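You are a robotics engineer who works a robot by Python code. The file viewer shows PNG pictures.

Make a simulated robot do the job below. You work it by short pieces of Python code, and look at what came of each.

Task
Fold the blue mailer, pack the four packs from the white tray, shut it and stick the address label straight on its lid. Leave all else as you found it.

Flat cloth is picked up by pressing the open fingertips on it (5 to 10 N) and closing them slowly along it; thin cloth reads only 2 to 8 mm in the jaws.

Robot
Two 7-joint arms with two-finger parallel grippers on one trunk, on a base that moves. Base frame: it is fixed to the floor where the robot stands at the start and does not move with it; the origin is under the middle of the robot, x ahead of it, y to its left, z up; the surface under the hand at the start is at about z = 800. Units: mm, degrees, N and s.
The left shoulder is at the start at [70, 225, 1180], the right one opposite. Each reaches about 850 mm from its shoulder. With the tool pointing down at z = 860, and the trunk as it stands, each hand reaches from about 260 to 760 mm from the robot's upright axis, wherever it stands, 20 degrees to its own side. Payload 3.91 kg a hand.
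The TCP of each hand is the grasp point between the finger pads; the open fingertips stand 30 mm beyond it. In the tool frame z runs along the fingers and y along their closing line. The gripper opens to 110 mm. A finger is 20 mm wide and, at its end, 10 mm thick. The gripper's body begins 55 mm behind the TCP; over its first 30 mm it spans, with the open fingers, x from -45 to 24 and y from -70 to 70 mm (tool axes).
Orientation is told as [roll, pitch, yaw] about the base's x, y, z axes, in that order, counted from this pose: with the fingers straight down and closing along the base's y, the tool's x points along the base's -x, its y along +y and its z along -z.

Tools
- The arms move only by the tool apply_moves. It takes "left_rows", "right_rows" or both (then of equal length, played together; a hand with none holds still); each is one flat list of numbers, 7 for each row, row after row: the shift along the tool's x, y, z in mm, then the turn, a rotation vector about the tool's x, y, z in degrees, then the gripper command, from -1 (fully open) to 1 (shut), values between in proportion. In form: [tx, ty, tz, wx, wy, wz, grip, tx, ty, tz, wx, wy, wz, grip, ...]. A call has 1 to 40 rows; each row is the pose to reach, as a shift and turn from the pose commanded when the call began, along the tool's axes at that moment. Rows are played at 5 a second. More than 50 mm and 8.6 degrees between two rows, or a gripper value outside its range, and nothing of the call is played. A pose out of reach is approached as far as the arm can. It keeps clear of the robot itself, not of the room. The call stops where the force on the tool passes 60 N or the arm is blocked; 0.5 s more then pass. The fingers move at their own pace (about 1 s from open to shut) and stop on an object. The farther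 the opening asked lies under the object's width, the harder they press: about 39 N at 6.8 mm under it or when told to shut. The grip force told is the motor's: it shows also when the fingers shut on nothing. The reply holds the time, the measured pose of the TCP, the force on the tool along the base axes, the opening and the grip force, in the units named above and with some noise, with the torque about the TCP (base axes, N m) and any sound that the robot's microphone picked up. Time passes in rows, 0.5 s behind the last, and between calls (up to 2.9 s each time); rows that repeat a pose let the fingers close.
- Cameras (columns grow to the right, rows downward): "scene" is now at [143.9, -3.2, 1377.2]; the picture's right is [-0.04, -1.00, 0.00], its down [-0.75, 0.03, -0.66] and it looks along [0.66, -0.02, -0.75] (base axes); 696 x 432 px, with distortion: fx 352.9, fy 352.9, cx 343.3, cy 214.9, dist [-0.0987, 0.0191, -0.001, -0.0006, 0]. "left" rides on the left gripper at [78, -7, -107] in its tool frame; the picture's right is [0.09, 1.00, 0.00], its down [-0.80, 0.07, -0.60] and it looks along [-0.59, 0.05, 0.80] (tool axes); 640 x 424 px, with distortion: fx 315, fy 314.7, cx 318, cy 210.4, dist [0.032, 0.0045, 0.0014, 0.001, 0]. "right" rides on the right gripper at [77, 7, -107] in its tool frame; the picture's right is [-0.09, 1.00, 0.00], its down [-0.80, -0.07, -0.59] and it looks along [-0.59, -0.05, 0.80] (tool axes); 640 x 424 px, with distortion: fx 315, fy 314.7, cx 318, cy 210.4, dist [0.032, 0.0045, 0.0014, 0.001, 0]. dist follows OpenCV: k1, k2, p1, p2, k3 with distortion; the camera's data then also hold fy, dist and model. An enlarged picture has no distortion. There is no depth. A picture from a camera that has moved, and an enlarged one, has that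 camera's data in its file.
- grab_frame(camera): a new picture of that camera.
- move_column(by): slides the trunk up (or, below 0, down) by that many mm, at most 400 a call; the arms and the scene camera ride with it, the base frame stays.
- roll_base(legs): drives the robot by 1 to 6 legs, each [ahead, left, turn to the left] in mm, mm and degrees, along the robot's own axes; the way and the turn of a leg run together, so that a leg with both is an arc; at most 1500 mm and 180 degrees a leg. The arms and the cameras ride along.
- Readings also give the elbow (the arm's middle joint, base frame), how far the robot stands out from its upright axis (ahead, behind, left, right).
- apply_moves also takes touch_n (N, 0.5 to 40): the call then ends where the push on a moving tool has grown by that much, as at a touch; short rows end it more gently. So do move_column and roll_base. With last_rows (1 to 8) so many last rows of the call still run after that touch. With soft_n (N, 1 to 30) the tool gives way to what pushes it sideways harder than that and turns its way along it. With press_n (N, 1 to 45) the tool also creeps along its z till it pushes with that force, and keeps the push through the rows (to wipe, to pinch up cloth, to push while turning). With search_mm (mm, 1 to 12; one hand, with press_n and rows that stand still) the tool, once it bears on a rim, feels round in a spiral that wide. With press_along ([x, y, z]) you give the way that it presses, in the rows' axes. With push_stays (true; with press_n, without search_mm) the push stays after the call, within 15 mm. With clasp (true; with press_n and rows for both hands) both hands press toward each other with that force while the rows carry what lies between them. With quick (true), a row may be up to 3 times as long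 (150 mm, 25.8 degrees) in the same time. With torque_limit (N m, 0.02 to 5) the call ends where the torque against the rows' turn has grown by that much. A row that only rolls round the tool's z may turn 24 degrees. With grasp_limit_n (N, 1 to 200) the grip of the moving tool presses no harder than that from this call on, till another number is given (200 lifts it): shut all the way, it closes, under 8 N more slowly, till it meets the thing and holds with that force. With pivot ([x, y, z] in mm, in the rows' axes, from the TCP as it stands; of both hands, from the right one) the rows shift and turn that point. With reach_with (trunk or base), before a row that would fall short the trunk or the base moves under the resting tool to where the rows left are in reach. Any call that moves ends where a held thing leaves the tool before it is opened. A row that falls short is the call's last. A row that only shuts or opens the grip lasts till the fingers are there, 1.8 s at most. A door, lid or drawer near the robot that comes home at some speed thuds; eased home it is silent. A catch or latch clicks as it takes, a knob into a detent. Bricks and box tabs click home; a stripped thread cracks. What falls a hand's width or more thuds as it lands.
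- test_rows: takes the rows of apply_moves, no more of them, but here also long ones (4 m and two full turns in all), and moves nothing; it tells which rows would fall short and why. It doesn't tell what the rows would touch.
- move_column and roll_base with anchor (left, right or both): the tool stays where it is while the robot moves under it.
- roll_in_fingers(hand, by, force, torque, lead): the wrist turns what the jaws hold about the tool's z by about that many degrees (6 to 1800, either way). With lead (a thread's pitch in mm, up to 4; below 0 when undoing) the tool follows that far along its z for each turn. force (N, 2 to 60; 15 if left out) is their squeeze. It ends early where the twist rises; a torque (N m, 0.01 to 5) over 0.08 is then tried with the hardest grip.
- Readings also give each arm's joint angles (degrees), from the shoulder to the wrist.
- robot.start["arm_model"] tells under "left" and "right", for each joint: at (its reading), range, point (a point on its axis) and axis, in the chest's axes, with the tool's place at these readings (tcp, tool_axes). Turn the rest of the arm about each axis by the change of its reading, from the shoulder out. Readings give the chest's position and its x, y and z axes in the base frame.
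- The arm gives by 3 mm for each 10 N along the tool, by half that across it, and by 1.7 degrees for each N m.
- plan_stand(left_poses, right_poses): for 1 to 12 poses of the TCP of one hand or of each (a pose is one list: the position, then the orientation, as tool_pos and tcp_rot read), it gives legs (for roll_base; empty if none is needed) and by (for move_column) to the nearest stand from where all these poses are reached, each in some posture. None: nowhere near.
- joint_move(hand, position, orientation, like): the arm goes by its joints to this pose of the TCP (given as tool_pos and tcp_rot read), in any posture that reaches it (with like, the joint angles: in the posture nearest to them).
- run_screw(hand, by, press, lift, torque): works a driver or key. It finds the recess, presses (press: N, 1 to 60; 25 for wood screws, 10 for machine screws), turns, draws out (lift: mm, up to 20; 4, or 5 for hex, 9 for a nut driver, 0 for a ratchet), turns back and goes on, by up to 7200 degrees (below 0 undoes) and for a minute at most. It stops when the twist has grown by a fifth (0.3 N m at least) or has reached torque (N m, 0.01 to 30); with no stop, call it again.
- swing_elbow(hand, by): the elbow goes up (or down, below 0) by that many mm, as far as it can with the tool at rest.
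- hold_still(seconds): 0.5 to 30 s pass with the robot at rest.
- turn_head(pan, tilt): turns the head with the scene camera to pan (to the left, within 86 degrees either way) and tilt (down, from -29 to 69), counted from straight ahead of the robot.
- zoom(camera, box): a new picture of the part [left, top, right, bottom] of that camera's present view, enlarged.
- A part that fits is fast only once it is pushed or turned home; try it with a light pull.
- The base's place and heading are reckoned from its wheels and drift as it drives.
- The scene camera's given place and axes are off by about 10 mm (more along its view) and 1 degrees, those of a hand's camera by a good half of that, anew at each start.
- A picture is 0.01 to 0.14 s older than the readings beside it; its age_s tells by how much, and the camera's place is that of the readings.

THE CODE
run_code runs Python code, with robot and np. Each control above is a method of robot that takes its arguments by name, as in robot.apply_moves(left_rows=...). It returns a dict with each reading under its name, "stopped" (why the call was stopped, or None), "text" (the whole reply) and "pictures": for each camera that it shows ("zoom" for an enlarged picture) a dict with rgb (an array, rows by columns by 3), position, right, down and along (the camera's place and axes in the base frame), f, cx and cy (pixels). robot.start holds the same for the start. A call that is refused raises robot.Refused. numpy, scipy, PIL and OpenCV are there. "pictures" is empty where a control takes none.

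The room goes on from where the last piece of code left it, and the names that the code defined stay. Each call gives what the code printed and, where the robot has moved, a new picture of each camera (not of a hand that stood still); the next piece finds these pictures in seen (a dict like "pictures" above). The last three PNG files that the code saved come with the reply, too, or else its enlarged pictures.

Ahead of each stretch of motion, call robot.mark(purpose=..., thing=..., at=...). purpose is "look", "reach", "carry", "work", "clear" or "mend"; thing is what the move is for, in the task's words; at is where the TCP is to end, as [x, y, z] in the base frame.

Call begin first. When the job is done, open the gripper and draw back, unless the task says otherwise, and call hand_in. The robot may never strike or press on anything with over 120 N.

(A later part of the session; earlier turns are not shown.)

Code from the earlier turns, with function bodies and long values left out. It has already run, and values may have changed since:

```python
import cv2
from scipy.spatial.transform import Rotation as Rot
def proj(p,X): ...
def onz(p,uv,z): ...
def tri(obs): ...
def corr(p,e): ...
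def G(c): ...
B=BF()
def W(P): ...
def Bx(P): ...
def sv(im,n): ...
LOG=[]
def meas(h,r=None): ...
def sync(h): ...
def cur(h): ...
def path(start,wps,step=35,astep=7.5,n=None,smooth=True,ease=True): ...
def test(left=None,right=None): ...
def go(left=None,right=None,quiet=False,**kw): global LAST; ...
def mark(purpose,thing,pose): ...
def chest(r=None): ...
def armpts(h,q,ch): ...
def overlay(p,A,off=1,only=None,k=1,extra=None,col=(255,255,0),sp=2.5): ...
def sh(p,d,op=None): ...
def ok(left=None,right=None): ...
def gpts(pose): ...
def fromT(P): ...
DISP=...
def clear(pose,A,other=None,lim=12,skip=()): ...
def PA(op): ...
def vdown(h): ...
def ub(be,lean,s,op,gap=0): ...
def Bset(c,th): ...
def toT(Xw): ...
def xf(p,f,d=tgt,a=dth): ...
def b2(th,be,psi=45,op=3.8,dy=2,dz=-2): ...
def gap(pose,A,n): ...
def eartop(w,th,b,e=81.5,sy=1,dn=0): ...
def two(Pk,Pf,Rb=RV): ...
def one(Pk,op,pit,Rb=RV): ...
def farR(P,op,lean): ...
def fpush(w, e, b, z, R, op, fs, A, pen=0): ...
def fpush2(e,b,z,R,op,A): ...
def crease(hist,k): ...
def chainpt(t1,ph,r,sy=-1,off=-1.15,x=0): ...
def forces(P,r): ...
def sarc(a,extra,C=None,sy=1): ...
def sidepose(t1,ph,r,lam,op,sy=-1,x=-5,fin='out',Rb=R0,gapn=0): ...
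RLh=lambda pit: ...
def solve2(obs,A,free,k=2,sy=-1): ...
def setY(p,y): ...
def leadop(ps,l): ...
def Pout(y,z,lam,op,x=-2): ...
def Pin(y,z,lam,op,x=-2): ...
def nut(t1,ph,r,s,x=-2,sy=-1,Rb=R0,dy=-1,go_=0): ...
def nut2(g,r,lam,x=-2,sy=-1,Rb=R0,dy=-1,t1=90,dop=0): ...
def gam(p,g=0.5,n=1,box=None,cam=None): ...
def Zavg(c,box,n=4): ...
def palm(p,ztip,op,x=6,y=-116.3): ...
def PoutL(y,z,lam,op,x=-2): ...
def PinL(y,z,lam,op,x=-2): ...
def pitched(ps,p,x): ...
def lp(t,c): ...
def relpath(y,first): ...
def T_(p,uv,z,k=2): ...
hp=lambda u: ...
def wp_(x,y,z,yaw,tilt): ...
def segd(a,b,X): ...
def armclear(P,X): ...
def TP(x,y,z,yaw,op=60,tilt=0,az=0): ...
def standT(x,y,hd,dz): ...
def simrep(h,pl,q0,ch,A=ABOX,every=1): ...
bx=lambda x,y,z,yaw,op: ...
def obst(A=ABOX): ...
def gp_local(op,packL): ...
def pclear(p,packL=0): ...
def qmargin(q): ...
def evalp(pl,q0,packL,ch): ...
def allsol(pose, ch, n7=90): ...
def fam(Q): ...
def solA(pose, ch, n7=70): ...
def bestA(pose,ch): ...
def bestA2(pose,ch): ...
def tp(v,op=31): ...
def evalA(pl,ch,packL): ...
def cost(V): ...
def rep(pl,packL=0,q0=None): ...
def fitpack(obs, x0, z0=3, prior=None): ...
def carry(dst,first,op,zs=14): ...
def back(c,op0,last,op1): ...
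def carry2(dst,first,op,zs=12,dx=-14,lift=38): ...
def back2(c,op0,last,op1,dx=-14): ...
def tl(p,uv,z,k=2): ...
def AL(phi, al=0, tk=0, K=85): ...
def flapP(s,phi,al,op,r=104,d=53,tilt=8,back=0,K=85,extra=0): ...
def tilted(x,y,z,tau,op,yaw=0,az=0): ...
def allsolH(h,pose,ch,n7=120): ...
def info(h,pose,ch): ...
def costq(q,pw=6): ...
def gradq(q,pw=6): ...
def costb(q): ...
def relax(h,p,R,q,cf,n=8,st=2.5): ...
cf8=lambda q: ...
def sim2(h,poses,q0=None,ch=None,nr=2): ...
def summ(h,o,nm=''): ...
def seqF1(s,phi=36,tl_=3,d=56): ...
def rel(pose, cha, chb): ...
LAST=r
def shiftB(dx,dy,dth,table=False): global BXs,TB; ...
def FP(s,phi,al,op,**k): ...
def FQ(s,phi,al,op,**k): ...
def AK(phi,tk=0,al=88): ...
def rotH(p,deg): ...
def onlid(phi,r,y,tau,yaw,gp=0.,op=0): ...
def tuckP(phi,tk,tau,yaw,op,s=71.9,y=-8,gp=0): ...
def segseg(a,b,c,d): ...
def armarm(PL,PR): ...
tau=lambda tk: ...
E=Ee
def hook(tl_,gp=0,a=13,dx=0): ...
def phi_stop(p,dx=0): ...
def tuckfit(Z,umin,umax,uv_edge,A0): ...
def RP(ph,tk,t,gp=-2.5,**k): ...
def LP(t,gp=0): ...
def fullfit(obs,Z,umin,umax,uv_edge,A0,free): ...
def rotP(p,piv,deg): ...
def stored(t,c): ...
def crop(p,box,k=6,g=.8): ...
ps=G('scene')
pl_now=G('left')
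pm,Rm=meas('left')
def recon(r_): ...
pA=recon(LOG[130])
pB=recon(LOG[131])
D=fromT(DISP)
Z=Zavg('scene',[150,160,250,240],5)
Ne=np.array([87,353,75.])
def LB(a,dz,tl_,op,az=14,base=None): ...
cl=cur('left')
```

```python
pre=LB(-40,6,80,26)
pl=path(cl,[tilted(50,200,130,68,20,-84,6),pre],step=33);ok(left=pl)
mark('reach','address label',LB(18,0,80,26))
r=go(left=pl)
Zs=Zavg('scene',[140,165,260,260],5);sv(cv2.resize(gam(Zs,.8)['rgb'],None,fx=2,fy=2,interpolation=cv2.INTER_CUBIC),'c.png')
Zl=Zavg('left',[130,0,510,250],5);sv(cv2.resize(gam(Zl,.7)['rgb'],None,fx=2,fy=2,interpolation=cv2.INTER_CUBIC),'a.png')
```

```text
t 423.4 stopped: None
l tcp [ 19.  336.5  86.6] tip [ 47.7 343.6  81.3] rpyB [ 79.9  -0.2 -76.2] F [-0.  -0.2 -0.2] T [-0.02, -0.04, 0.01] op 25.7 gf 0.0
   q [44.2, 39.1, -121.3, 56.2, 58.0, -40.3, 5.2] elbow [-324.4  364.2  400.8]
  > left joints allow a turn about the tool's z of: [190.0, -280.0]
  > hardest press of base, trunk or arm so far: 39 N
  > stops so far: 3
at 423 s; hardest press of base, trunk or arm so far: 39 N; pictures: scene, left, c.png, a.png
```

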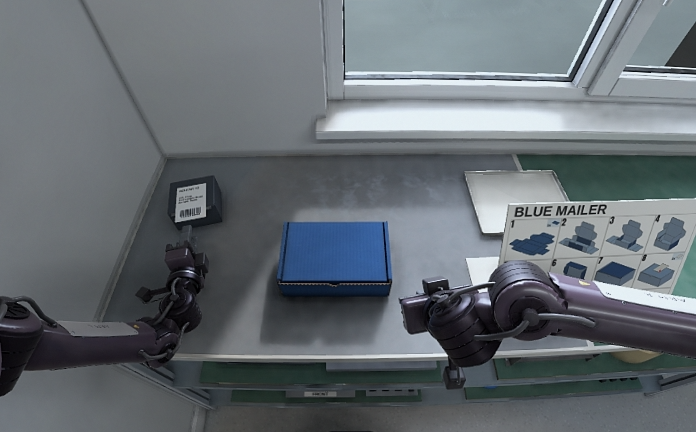

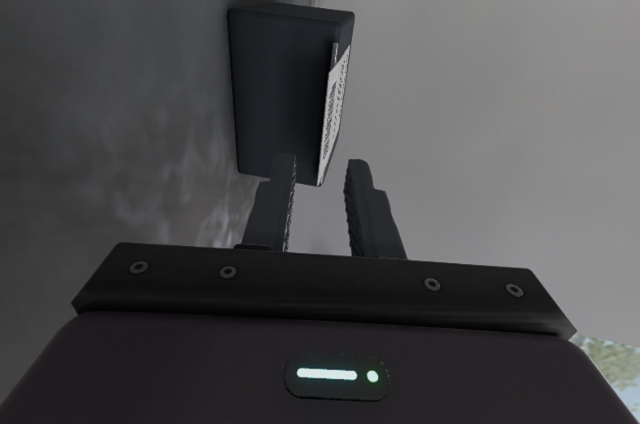

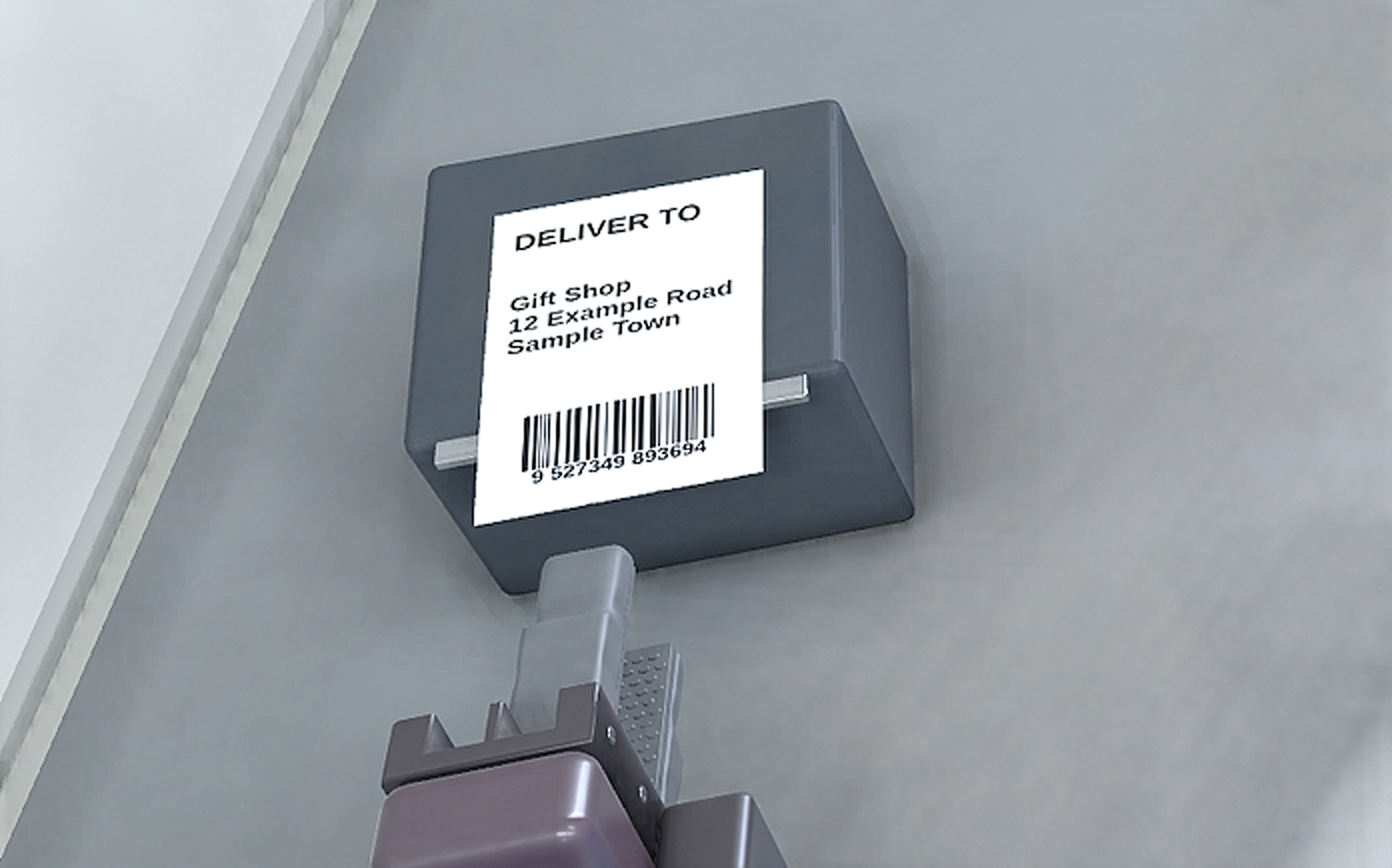

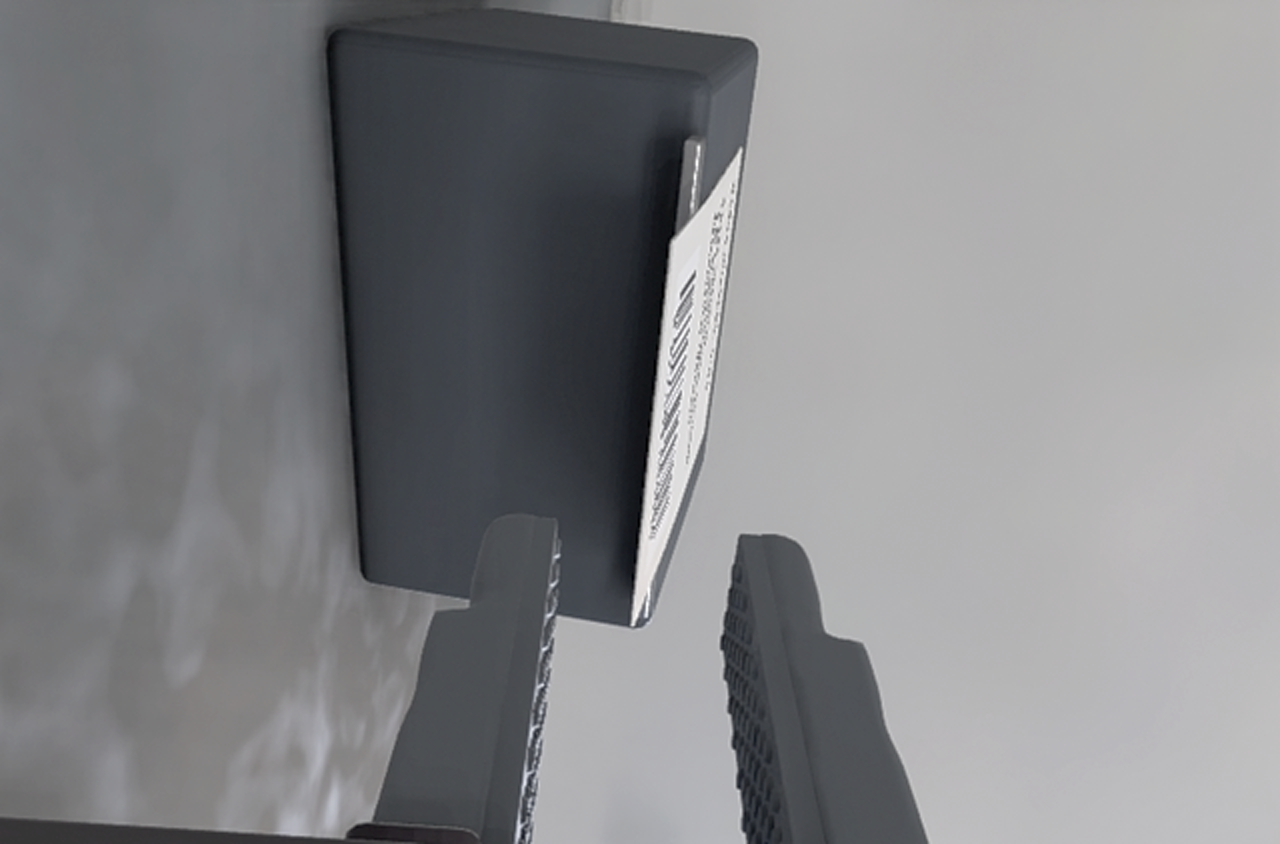

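```python
C3={}
for nm,s,a in(('nl',(473,526),(672,238)),('fl',(494,215),(742,148)),('nr',(764,471),(632,626)),('bar',(433,456),(696,138))):
    X,e=tri([(Zs,hp(s)),(Zl,hp(a))]);C3[nm]=Bx(X);print(nm,Bx(X),np.round(e,2))
zl=np.mean([C3['nl'][2],C3['fl'][2],C3['nr'][2]])
Q4=np.array([Bx(onz(Zs,hp(uv),B.c[2]+zl)[0]) for uv in[(473,526),(764,471),(763,169),(494,215)]]);print(Q4)
dd=(Q4[2]+Q4[3]-Q4[0]-Q4[1])/2;print('len',np.linalg.norm(dd),'wid',np.linalg.norm(Q4[0]-Q4[1]),np.linalg.norm(Q4[2]-Q4[3]),'az',np.degrees(np.arctan2(dd[1],dd[0])),np.degrees(np.arctan2(-(Q4[0]-Q4[1])[0],(Q4[0]-Q4[1])[1])))
Nn=(Q4[0]+Q4[1])/2;u_=dd/np.linalg.norm(dd)
print('bar front from near edge',[(Bx(onz(Zs,hp(uv),B.c[2]+zl)[0])-Nn)@u_ for uv in[(434,457),(807,388)]],'body',(Bx(onz(Zs,hp((838,362)),B.c[2]+zl)[0])-Nn)@u_)
pm,Rm=meas('left');print('near mid in tool',Rm.T@(W(Nn)-pm))
# where the scene camera puts the upper fingertip
print((proj(Zs,pm+Rm@np.array([[0,18,30],[10,18,30],[-10,18,30]]).T.T@np.eye(3) if False else np.array([pm+Rm@np.array(v) for v in[(0,18,30),(10,18,30),(-10,18,30)]]))+.5)*2-.5)
```

```text
nl [ 78.1 391.6  75.1] [1. 1.]
fl [188.6 417.8  76. ] [0.6 0.6]
nr [ 97.2 318.   74.6] [1.5 1.5]
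bar [102.  409.5  74.3] [0.4 0.4]
[[ 77.5 390.3  75.2]
 [ 95.6 316.1  75.2]
 [206.5 343.4  75.2]
 [189.  417.6  75.2]]
len 114.54022123143159 wid 76.37633402949896 76.29519656424009 az 13.78256527505733 13.71314134944552
bar front from near edge [np.float64(26.944321217783134), np.float64(26.700721495618957)] body 34.10462488711318
near mid in tool [ 0.1  1.  70.5]
[[582.4 555.5]
 [542.3 563.3]
 [622.3 547.8]]
at 423 s; hardest press of base, trunk or arm so far: 39 N; pictures: none, as the robot has not moved
```

```python
Ne=np.array([86.5,353.2,75.2]);AZ=13.75
sync('left');cl=cur('left')
gl=LB(17,0,88,18,AZ)
pl=path(cl,[LB(-8,1,86,22,AZ),gl],step=18);ok(left=pl)
r=go(left=pl)
Zl=Zavg('left',[200,60,440,220],5);sv(cv2.resize(gam(Zl,.7)['rgb'],None,fx=2,fy=2,interpolation=cv2.INTER_CUBIC),'a.png')
Zs=Zavg('scene',[140,165,260,260],4);sv(cv2.resize(gam(Zs,.8)['rgb'],None,fx=2,fy=2,interpolation=cv2.INTER_CUBIC),'c.png');print(gl[0]+30*gl[1][:,2])
```

```text
t 425.4 stopped: None
l tcp [ 73.2 351.1  75.5] tip [102.3 358.1  74.3] rpyB [ 87.8   0.3 -76.5] F [0.4 0.3 0.4] T [-0.01, -0.0, -0.01] op 17.6 gf 0.0
   q [35.8, 19.1, -121.2, 12.6, 50.2, -33.5, 26.1] elbow [-326.   270.   342.7]
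  > left joints allow a turn about the tool's z of: [210.0, -140.0]
  > hardest press of base, trunk or arm so far: 39 N
  > stops so far: 3
[103.  357.2  75.2]
at 425 s; hardest press of base, trunk or arm so far: 39 N; pictures: scene, left, a.png, c.png
```

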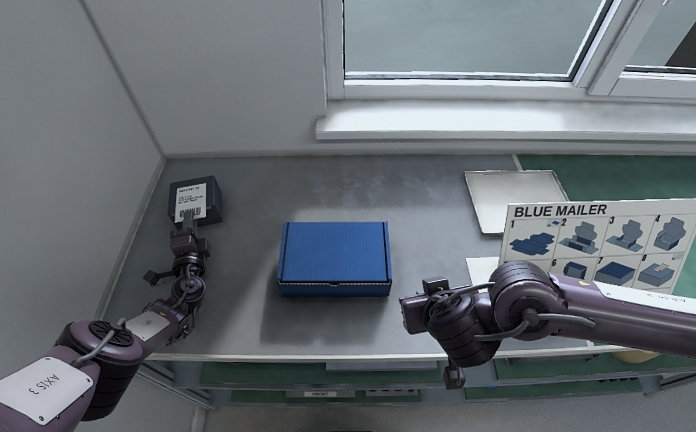

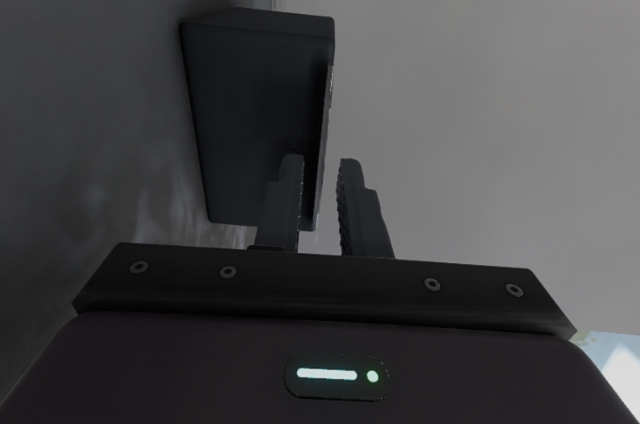

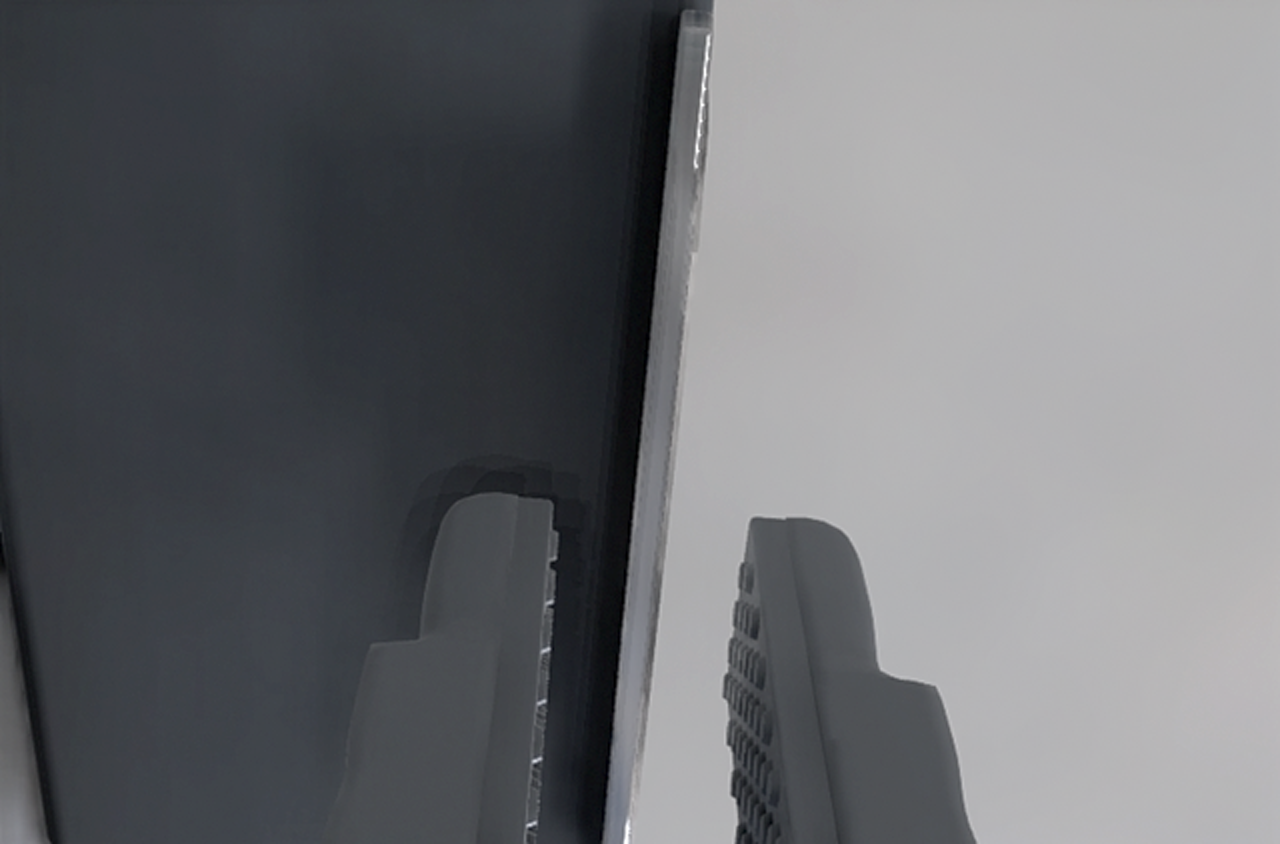

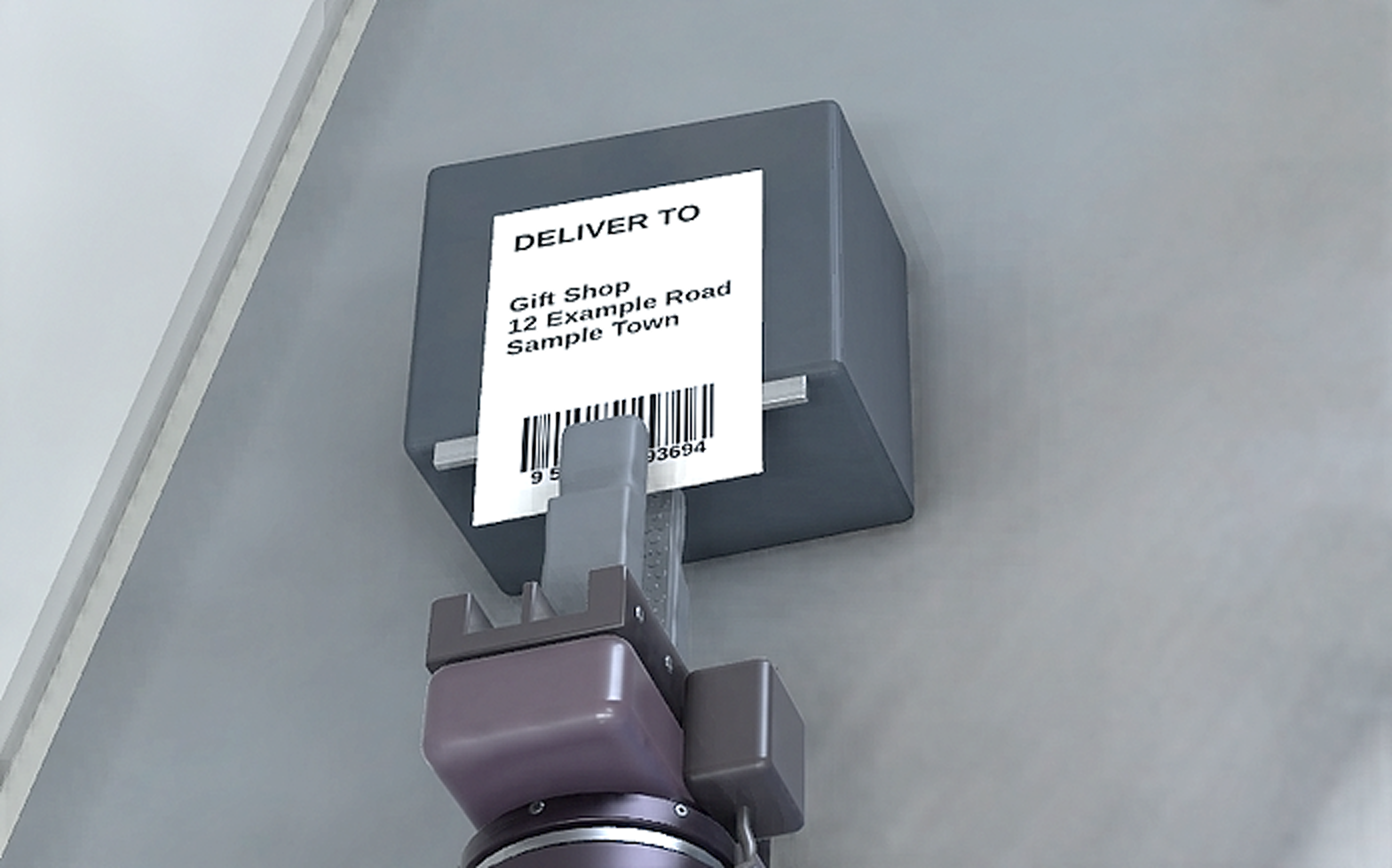

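```python
cl=cur('left');g1=sh(cl,(0,0,1.5),0)
r=go(left=[g1,g1])
ax=np.array([-np.sin(np.radians(AZ)),np.cos(np.radians(AZ)),0]);far=Ne+114.5*np.array([np.cos(np.radians(AZ)),np.sin(np.radians(AZ)),0])
def peel(a,dz=0): Q=Rot.from_rotvec(ax*np.radians(a)).as_matrix();return (far+Q@(g1[0]-far)+[0,0,dz],Q@g1[1],0)
pl=[peel(2),peel(5),peel(9,1),peel(13,3),peel(16,8),peel(18,16)];print([(p[0]+30*p[1][:,2]).round(0).tolist() for p in pl]);ok(left=pl)
mark('carry','address label',tilted(-40,0,95,72,0,-90))
r=go(left=pl,touch_n=8)
Zl=Zavg('left',[130,0,510,250],5);sv(cv2.resize(gam(Zl,.7)['rgb'],None,fx=2,fy=2,interpolation=cv2.INTER_CUBIC),'a.png')
Zs=Zavg('scene',[130,155,250,250],4);sv(cv2.resize(gam(Zs,.8)['rgb'],None,fx=2,fy=2,interpolation=cv2.INTER_CUBIC),'c.png')
```

```text
t 426.8 stopped: None
l tcp [ 74.9 350.9  77.6] tip [104.  357.8  76.4] rpyB [ 87.8   0.2 -76.6] F [0.8 0.  0.1] T [-0.06, -0.02, -0.05] op 0.0 gf 38.8
   q [36.7, 20.7, -120.0, 16.2, 51.5, -33.4, 23.4] elbow [-322.5  279.3  344.7]
  > left joints allow a turn about the tool's z of: [210.0, -150.0]
  > hardest press of base, trunk or arm so far: 39 N
  > stops so far: 3
[[103.0, 357.0, 80.0], [104.0, 357.0, 85.0], [104.0, 358.0, 93.0], [106.0, 358.0, 102.0], [107.0, 358.0, 112.0], [108.0, 358.0, 123.0]]
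t 430.1 stopped: None
l tcp [ 82.6 353.1 134.6] tip [109.9 359.9 124.2] rpyB [ 69.8   0.2 -76.1] F [-0.3  0.6  1.5] T [0.06, -0.03, 0.0] op 0.0 gf 38.8
   q [54.9, 48.6, -111.4, 68.0, 31.8, -35.0, 7.8] elbow [-319.   399.8  455.4]
  > left joints allow a turn about the tool's z of: [200.0, -280.0]
  > hardest press of base, trunk or arm so far: 39 N
  > stops so far: 3
at 430 s; hardest press of base, trunk or arm so far: 39 N; pictures: scene, left, a.png, c.png
```

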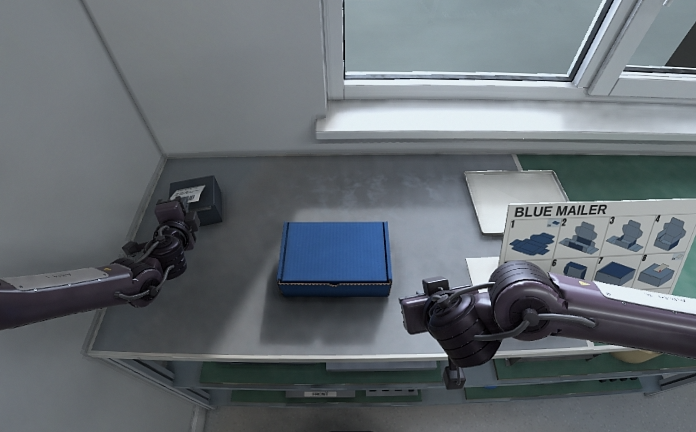

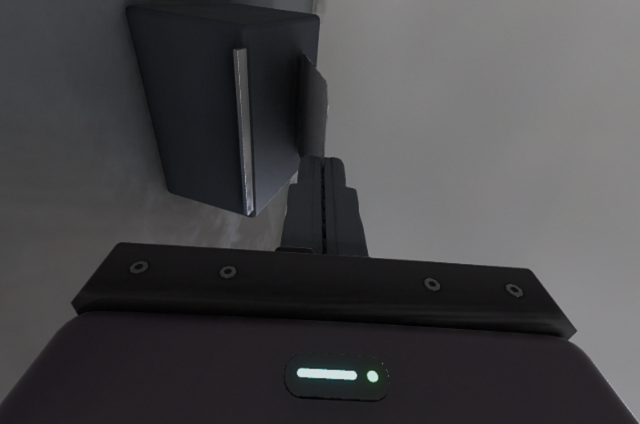

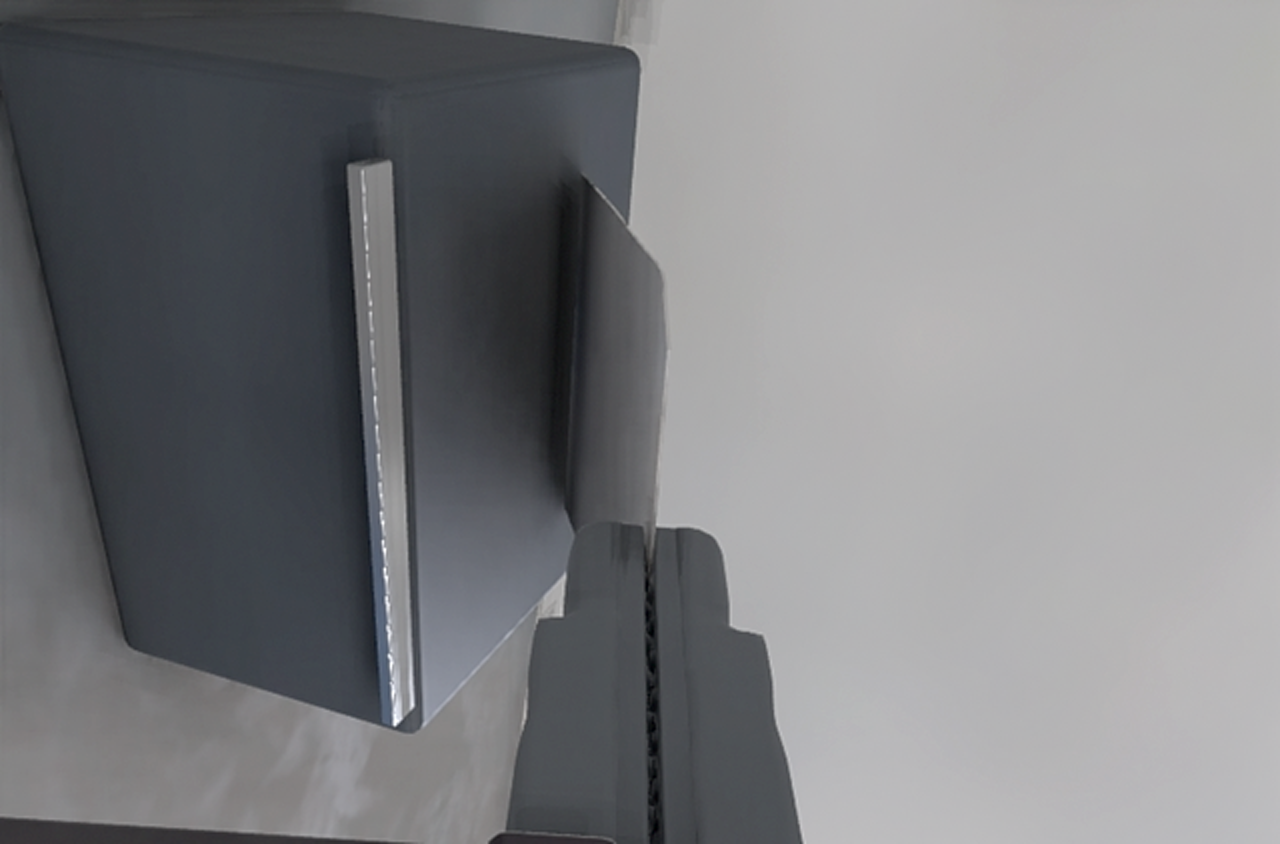

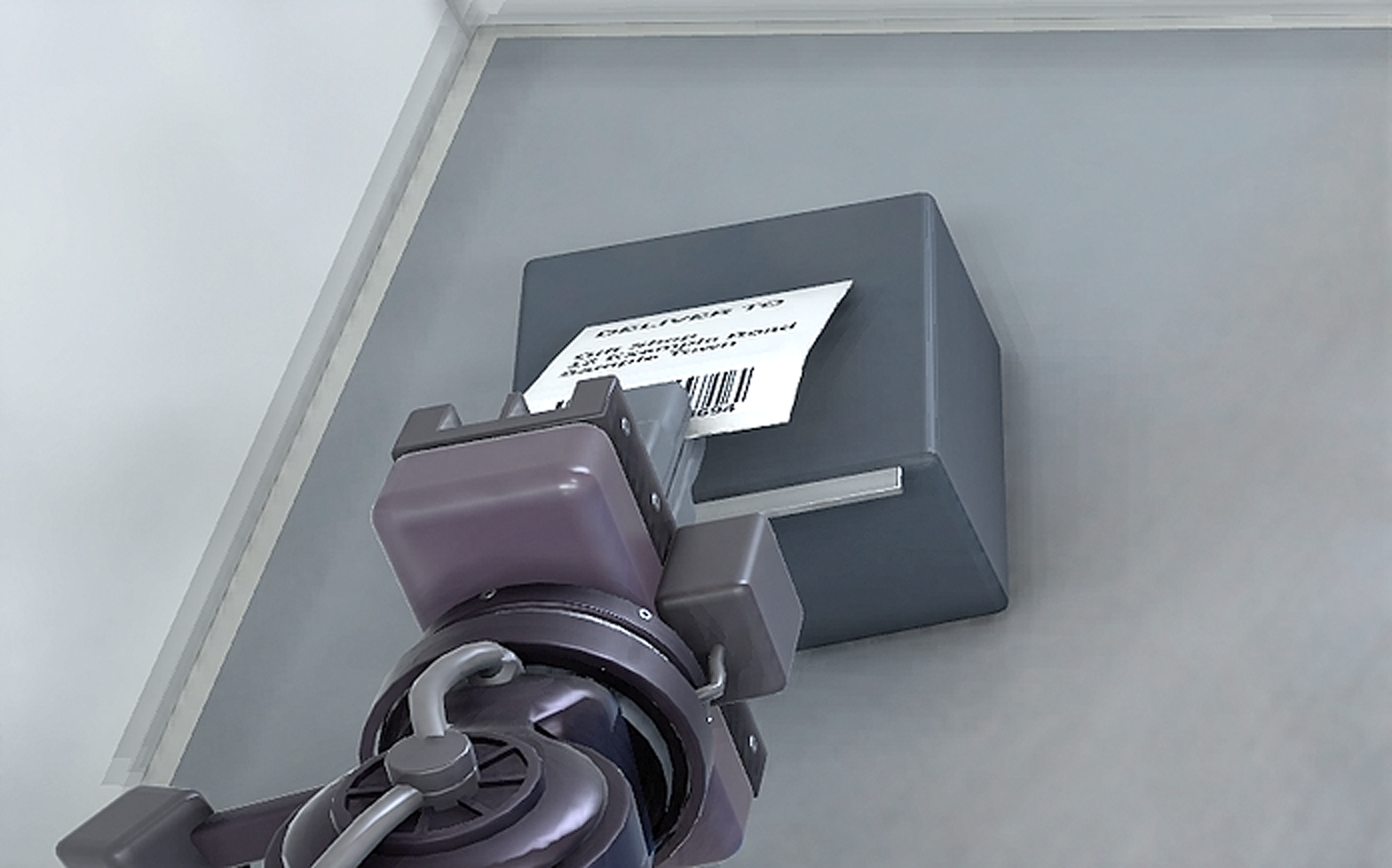

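```python
cl=cur('left')
pl=path(cl,[sh(cl,(2,-4,18)),sh(cl,(-3,-14,36))],n=3,ease=False);ok(left=pl)
r=go(left=pl,touch_n=5)
Zl=Zavg('left',[130,0,510,250],5);sv(cv2.resize(gam(Zl,.7)['rgb'],None,fx=2,fy=2,interpolation=cv2.INTER_CUBIC),'a.png')
Zs=Zavg('scene',[130,145,250,240],4);sv(cv2.resize(gam(Zs,.8)['rgb'],None,fx=2,fy=2,interpolation=cv2.INTER_CUBIC),'c.png')
```

```text
t 432.2 stopped: None
l tcp [ 77.9 337.9 169.1] tip [105.2 344.7 158.7] rpyB [ 69.8   0.2 -76.1] F [-0.4  0.1 -0.2] T [0.01, 0.02, -0.05] op 0.0 gf 38.6
   q [58.0, 53.5, -110.2, 78.2, 30.9, -38.8, 3.5] elbow [-327.8  418.8  476.8]
  > left joints allow a turn about the tool's z of: [200.0, -270.0]
  > hardest press of base, trunk or arm so far: 39 N
  > stops so far: 3
at 432 s; hardest press of base, trunk or arm so far: 39 N; pictures: scene, left, a.png, c.png
```

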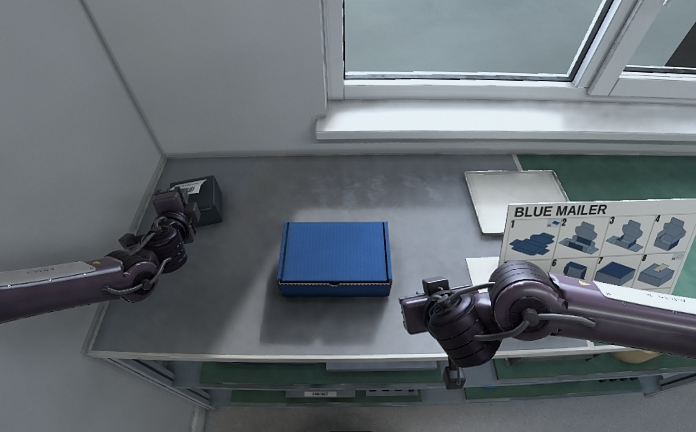

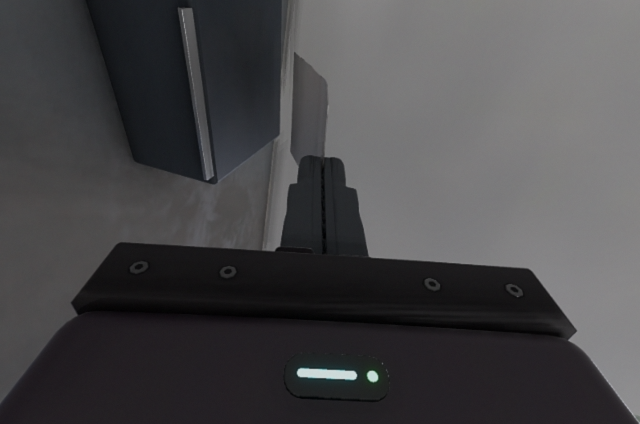

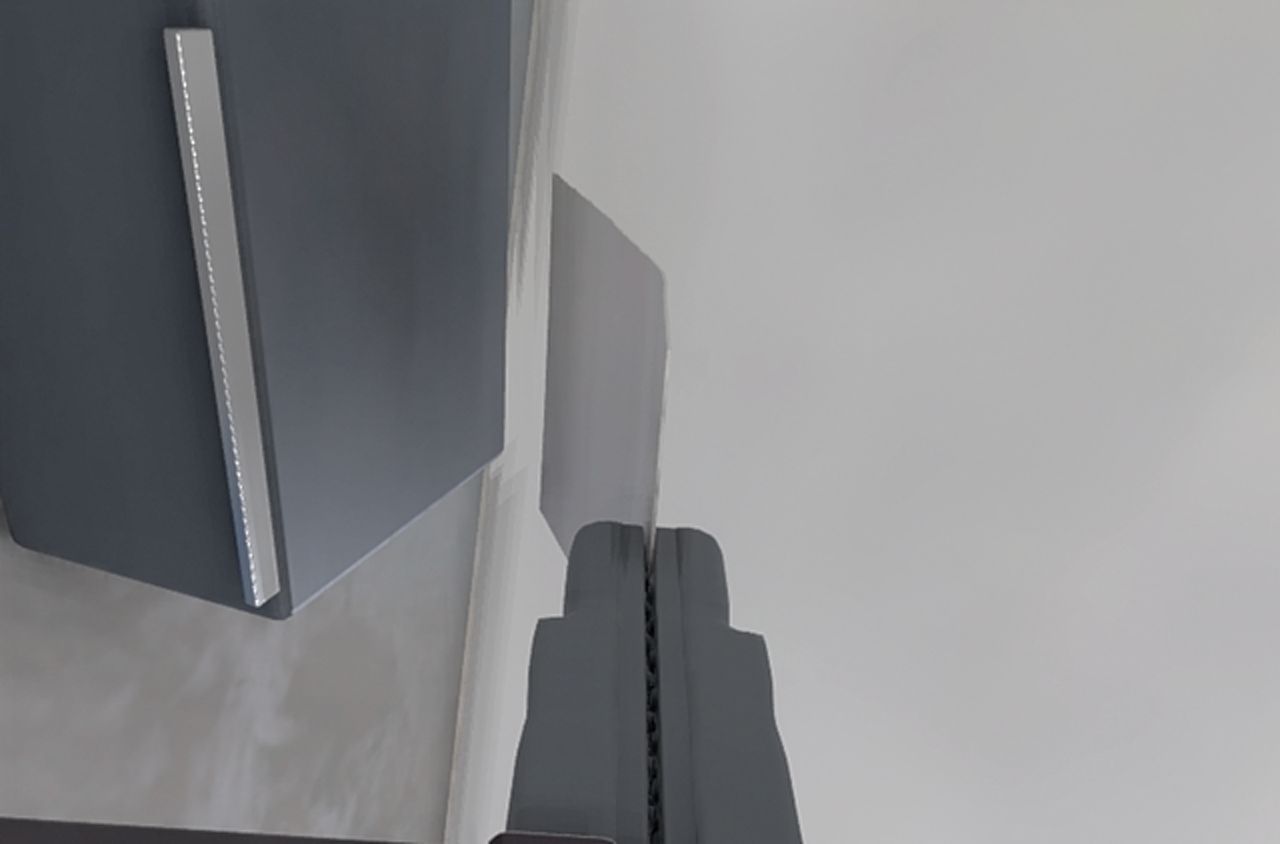

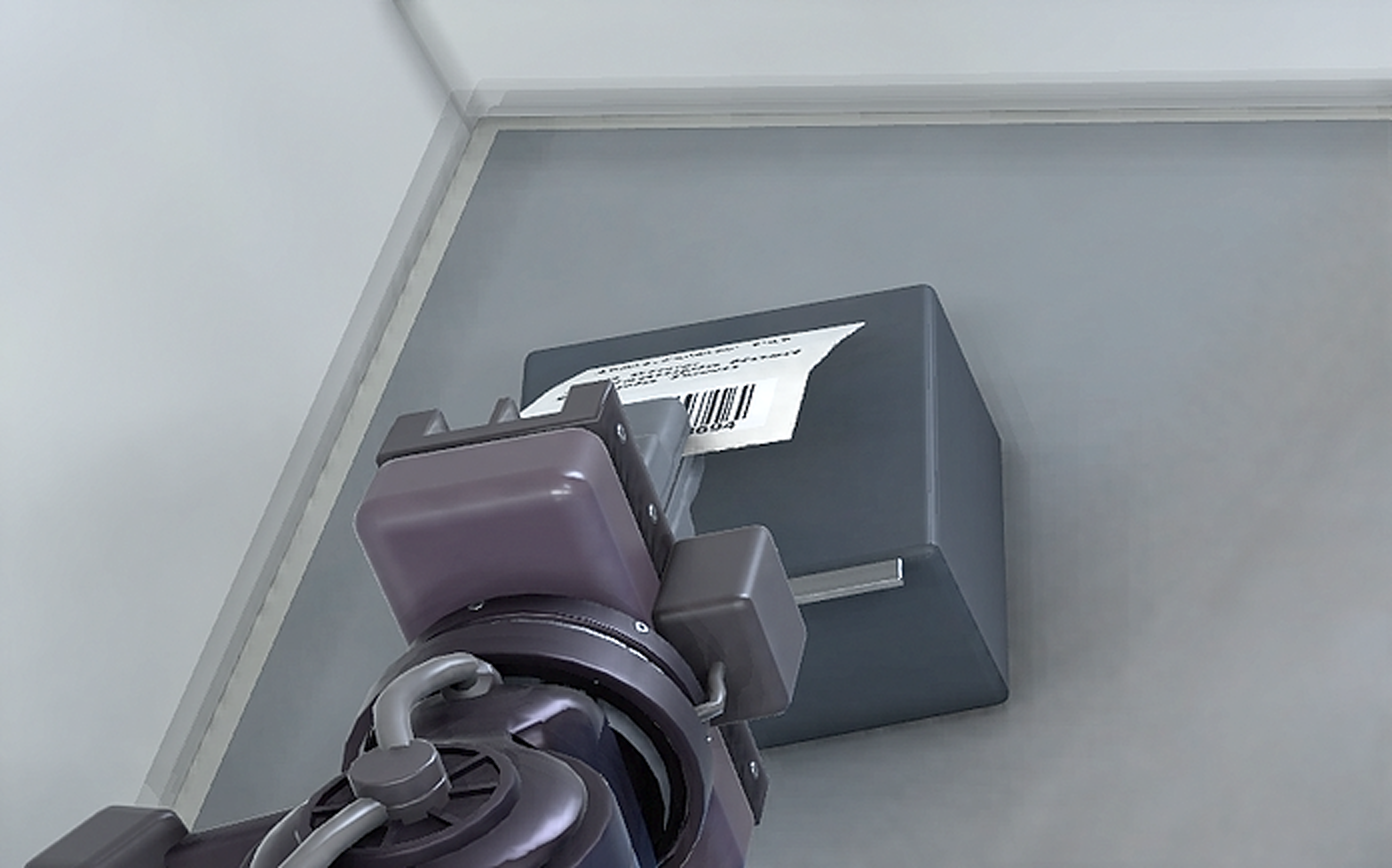

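```python
pm,Rm=meas('left')
def onx(p,uv,x):
    o_,d_=np.array(p['position']),None
    X0=onz(p,hp(uv),0)[0];d_=X0-o_;o2=Rm.T@(o_-pm);d2=Rm.T@d_;return o2+d2*(x-o2[0])/d2[0]
for nm,uv,x in(('fl',(553,173),38.2),('m1',(610,218),38.2),('kink',(664,270),38.2),('nl',(668,350),38.2),('fr',(541,511),-38.2)):print(nm,onx(Zl,uv,x))
X,e=tri([(Zs,hp((865,322))),(Zl,hp((541,511)))]);print('fr',Rm.T@(X-pm),Bx(X),e)
def ony(p,uv,y=0):
    o_=np.array(p['position']);d_=onz(p,hp(uv),0)[0]-o_;o2=Rm.T@(o_-pm);d2=Rm.T@d_;return o2+d2*(y-o2[1])/d2[1]
print('nr',ony(Zs,(792,438)),'edge',ony(Zs,(685,455)),'kink r',ony(Zs,(808,372)),'finger tip corners',ony(Zs,(686,402),10))
```

```text
fl [ 38.2 -21.4 136.3]
m1 [38.2 -8.4 97.4]
kink [38.2  0.9 63. ]
nl [38.2  0.6 22.5]
fr [-38.2 -20.9 131. ]
fr [-36.1 -22.  124.8] [192.8 329.3 105.3] [1.6644741388887168, 1.6644741388885929]
nr [-38.    0.    8.8] edge [-11.9   0.   10.1] kink r [-37.5   0.   46. ] finger tip corners [-14.  10.  19.]
at 432 s; hardest press of base, trunk or arm so far: 39 N; pictures: none, as the robot has not moved
```

```python
ACL={**AK(92.7,90),'F':85}
sync('left');cl=cur('left')
hv=tilted(-36,0,119,87,0,-90)
pl=path(cl,[tilted(15,205,158,78,0,-83,7),tilted(-33,50,138,85,0,-89,1),hv],step=30)
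print([clear(p,ACL,other=cur('right'),lim=28) for p in pl]);o=sim2('left',pl+[tilted(-40,0,89,80,0,-90),tilted(-88,0,66,80,0,-90)]);summ('left',o);print([round(qmargin(x[0])) for x in o])
PRn=armpts('right',np.array(LAST['right_joint angles']),chest());print([round(armarm(x[3],PRn)) for x in o])
ok(left=pl)
r=go(left=pl)
Zs=Zavg('scene',[265,205,405,305],5);sv(overlay(gam(Zs,.9),ACL,k=2,only=['lid'],sp=6,off=-1.4),'c.png')
Zr=Zavg('right',[330,60,640,265],5);sv(cv2.resize(gam(Zr,.8)['rgb'],None,fx=2,fy=2,interpolation=cv2.INTER_CUBIC),'b.png')
Zl=Zavg('left',[130,0,510,250],5);sv(cv2.resize(gam(Zl,.7)['rgb'],None,fx=2,fy=2,interpolation=cv2.INTER_CUBIC),'a.png')
```

```text
['', '', '', '', '', '', '', '', '', '', '', '', 'F/f-:28']
    l  err 0.0 mg 9 qend [6, 9, -77, 63, 69, -7, -54] elb y 218.0 418.0 z 286.0 board 284
[39, 41, 37, 30, 23, 18, 14, 11, 9, 9, 9, 10, 12, 18, 15]
[365, 345, 323, 299, 274, 248, 223, 198, 176, 159, 145, 136, 131, 133, 156]
t 435.8 stopped: None
l tcp [-64.    0.7 121.2] tip [-34.    0.6 119.7] rpyB [ 87.1   0.1 -90.1] F [0.7 0.1 0. ] T [-0.01, 0.02, -0.03] op 0.0 gf 38.6
   q [17.1, 10.9, -86.3, 63.2, 74.4, -14.0, -51.1] elbow [-397.5  225.3  300.4]
  > left joints allow a turn about the tool's z of: [130.0, -260.0]
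  > hardest press of base, trunk or arm so far: 39 N
  > stops so far: 3
at 436 s; hardest press of base, trunk or arm so far: 39 N; pictures: scene, left, c.png, b.png, a.png
```

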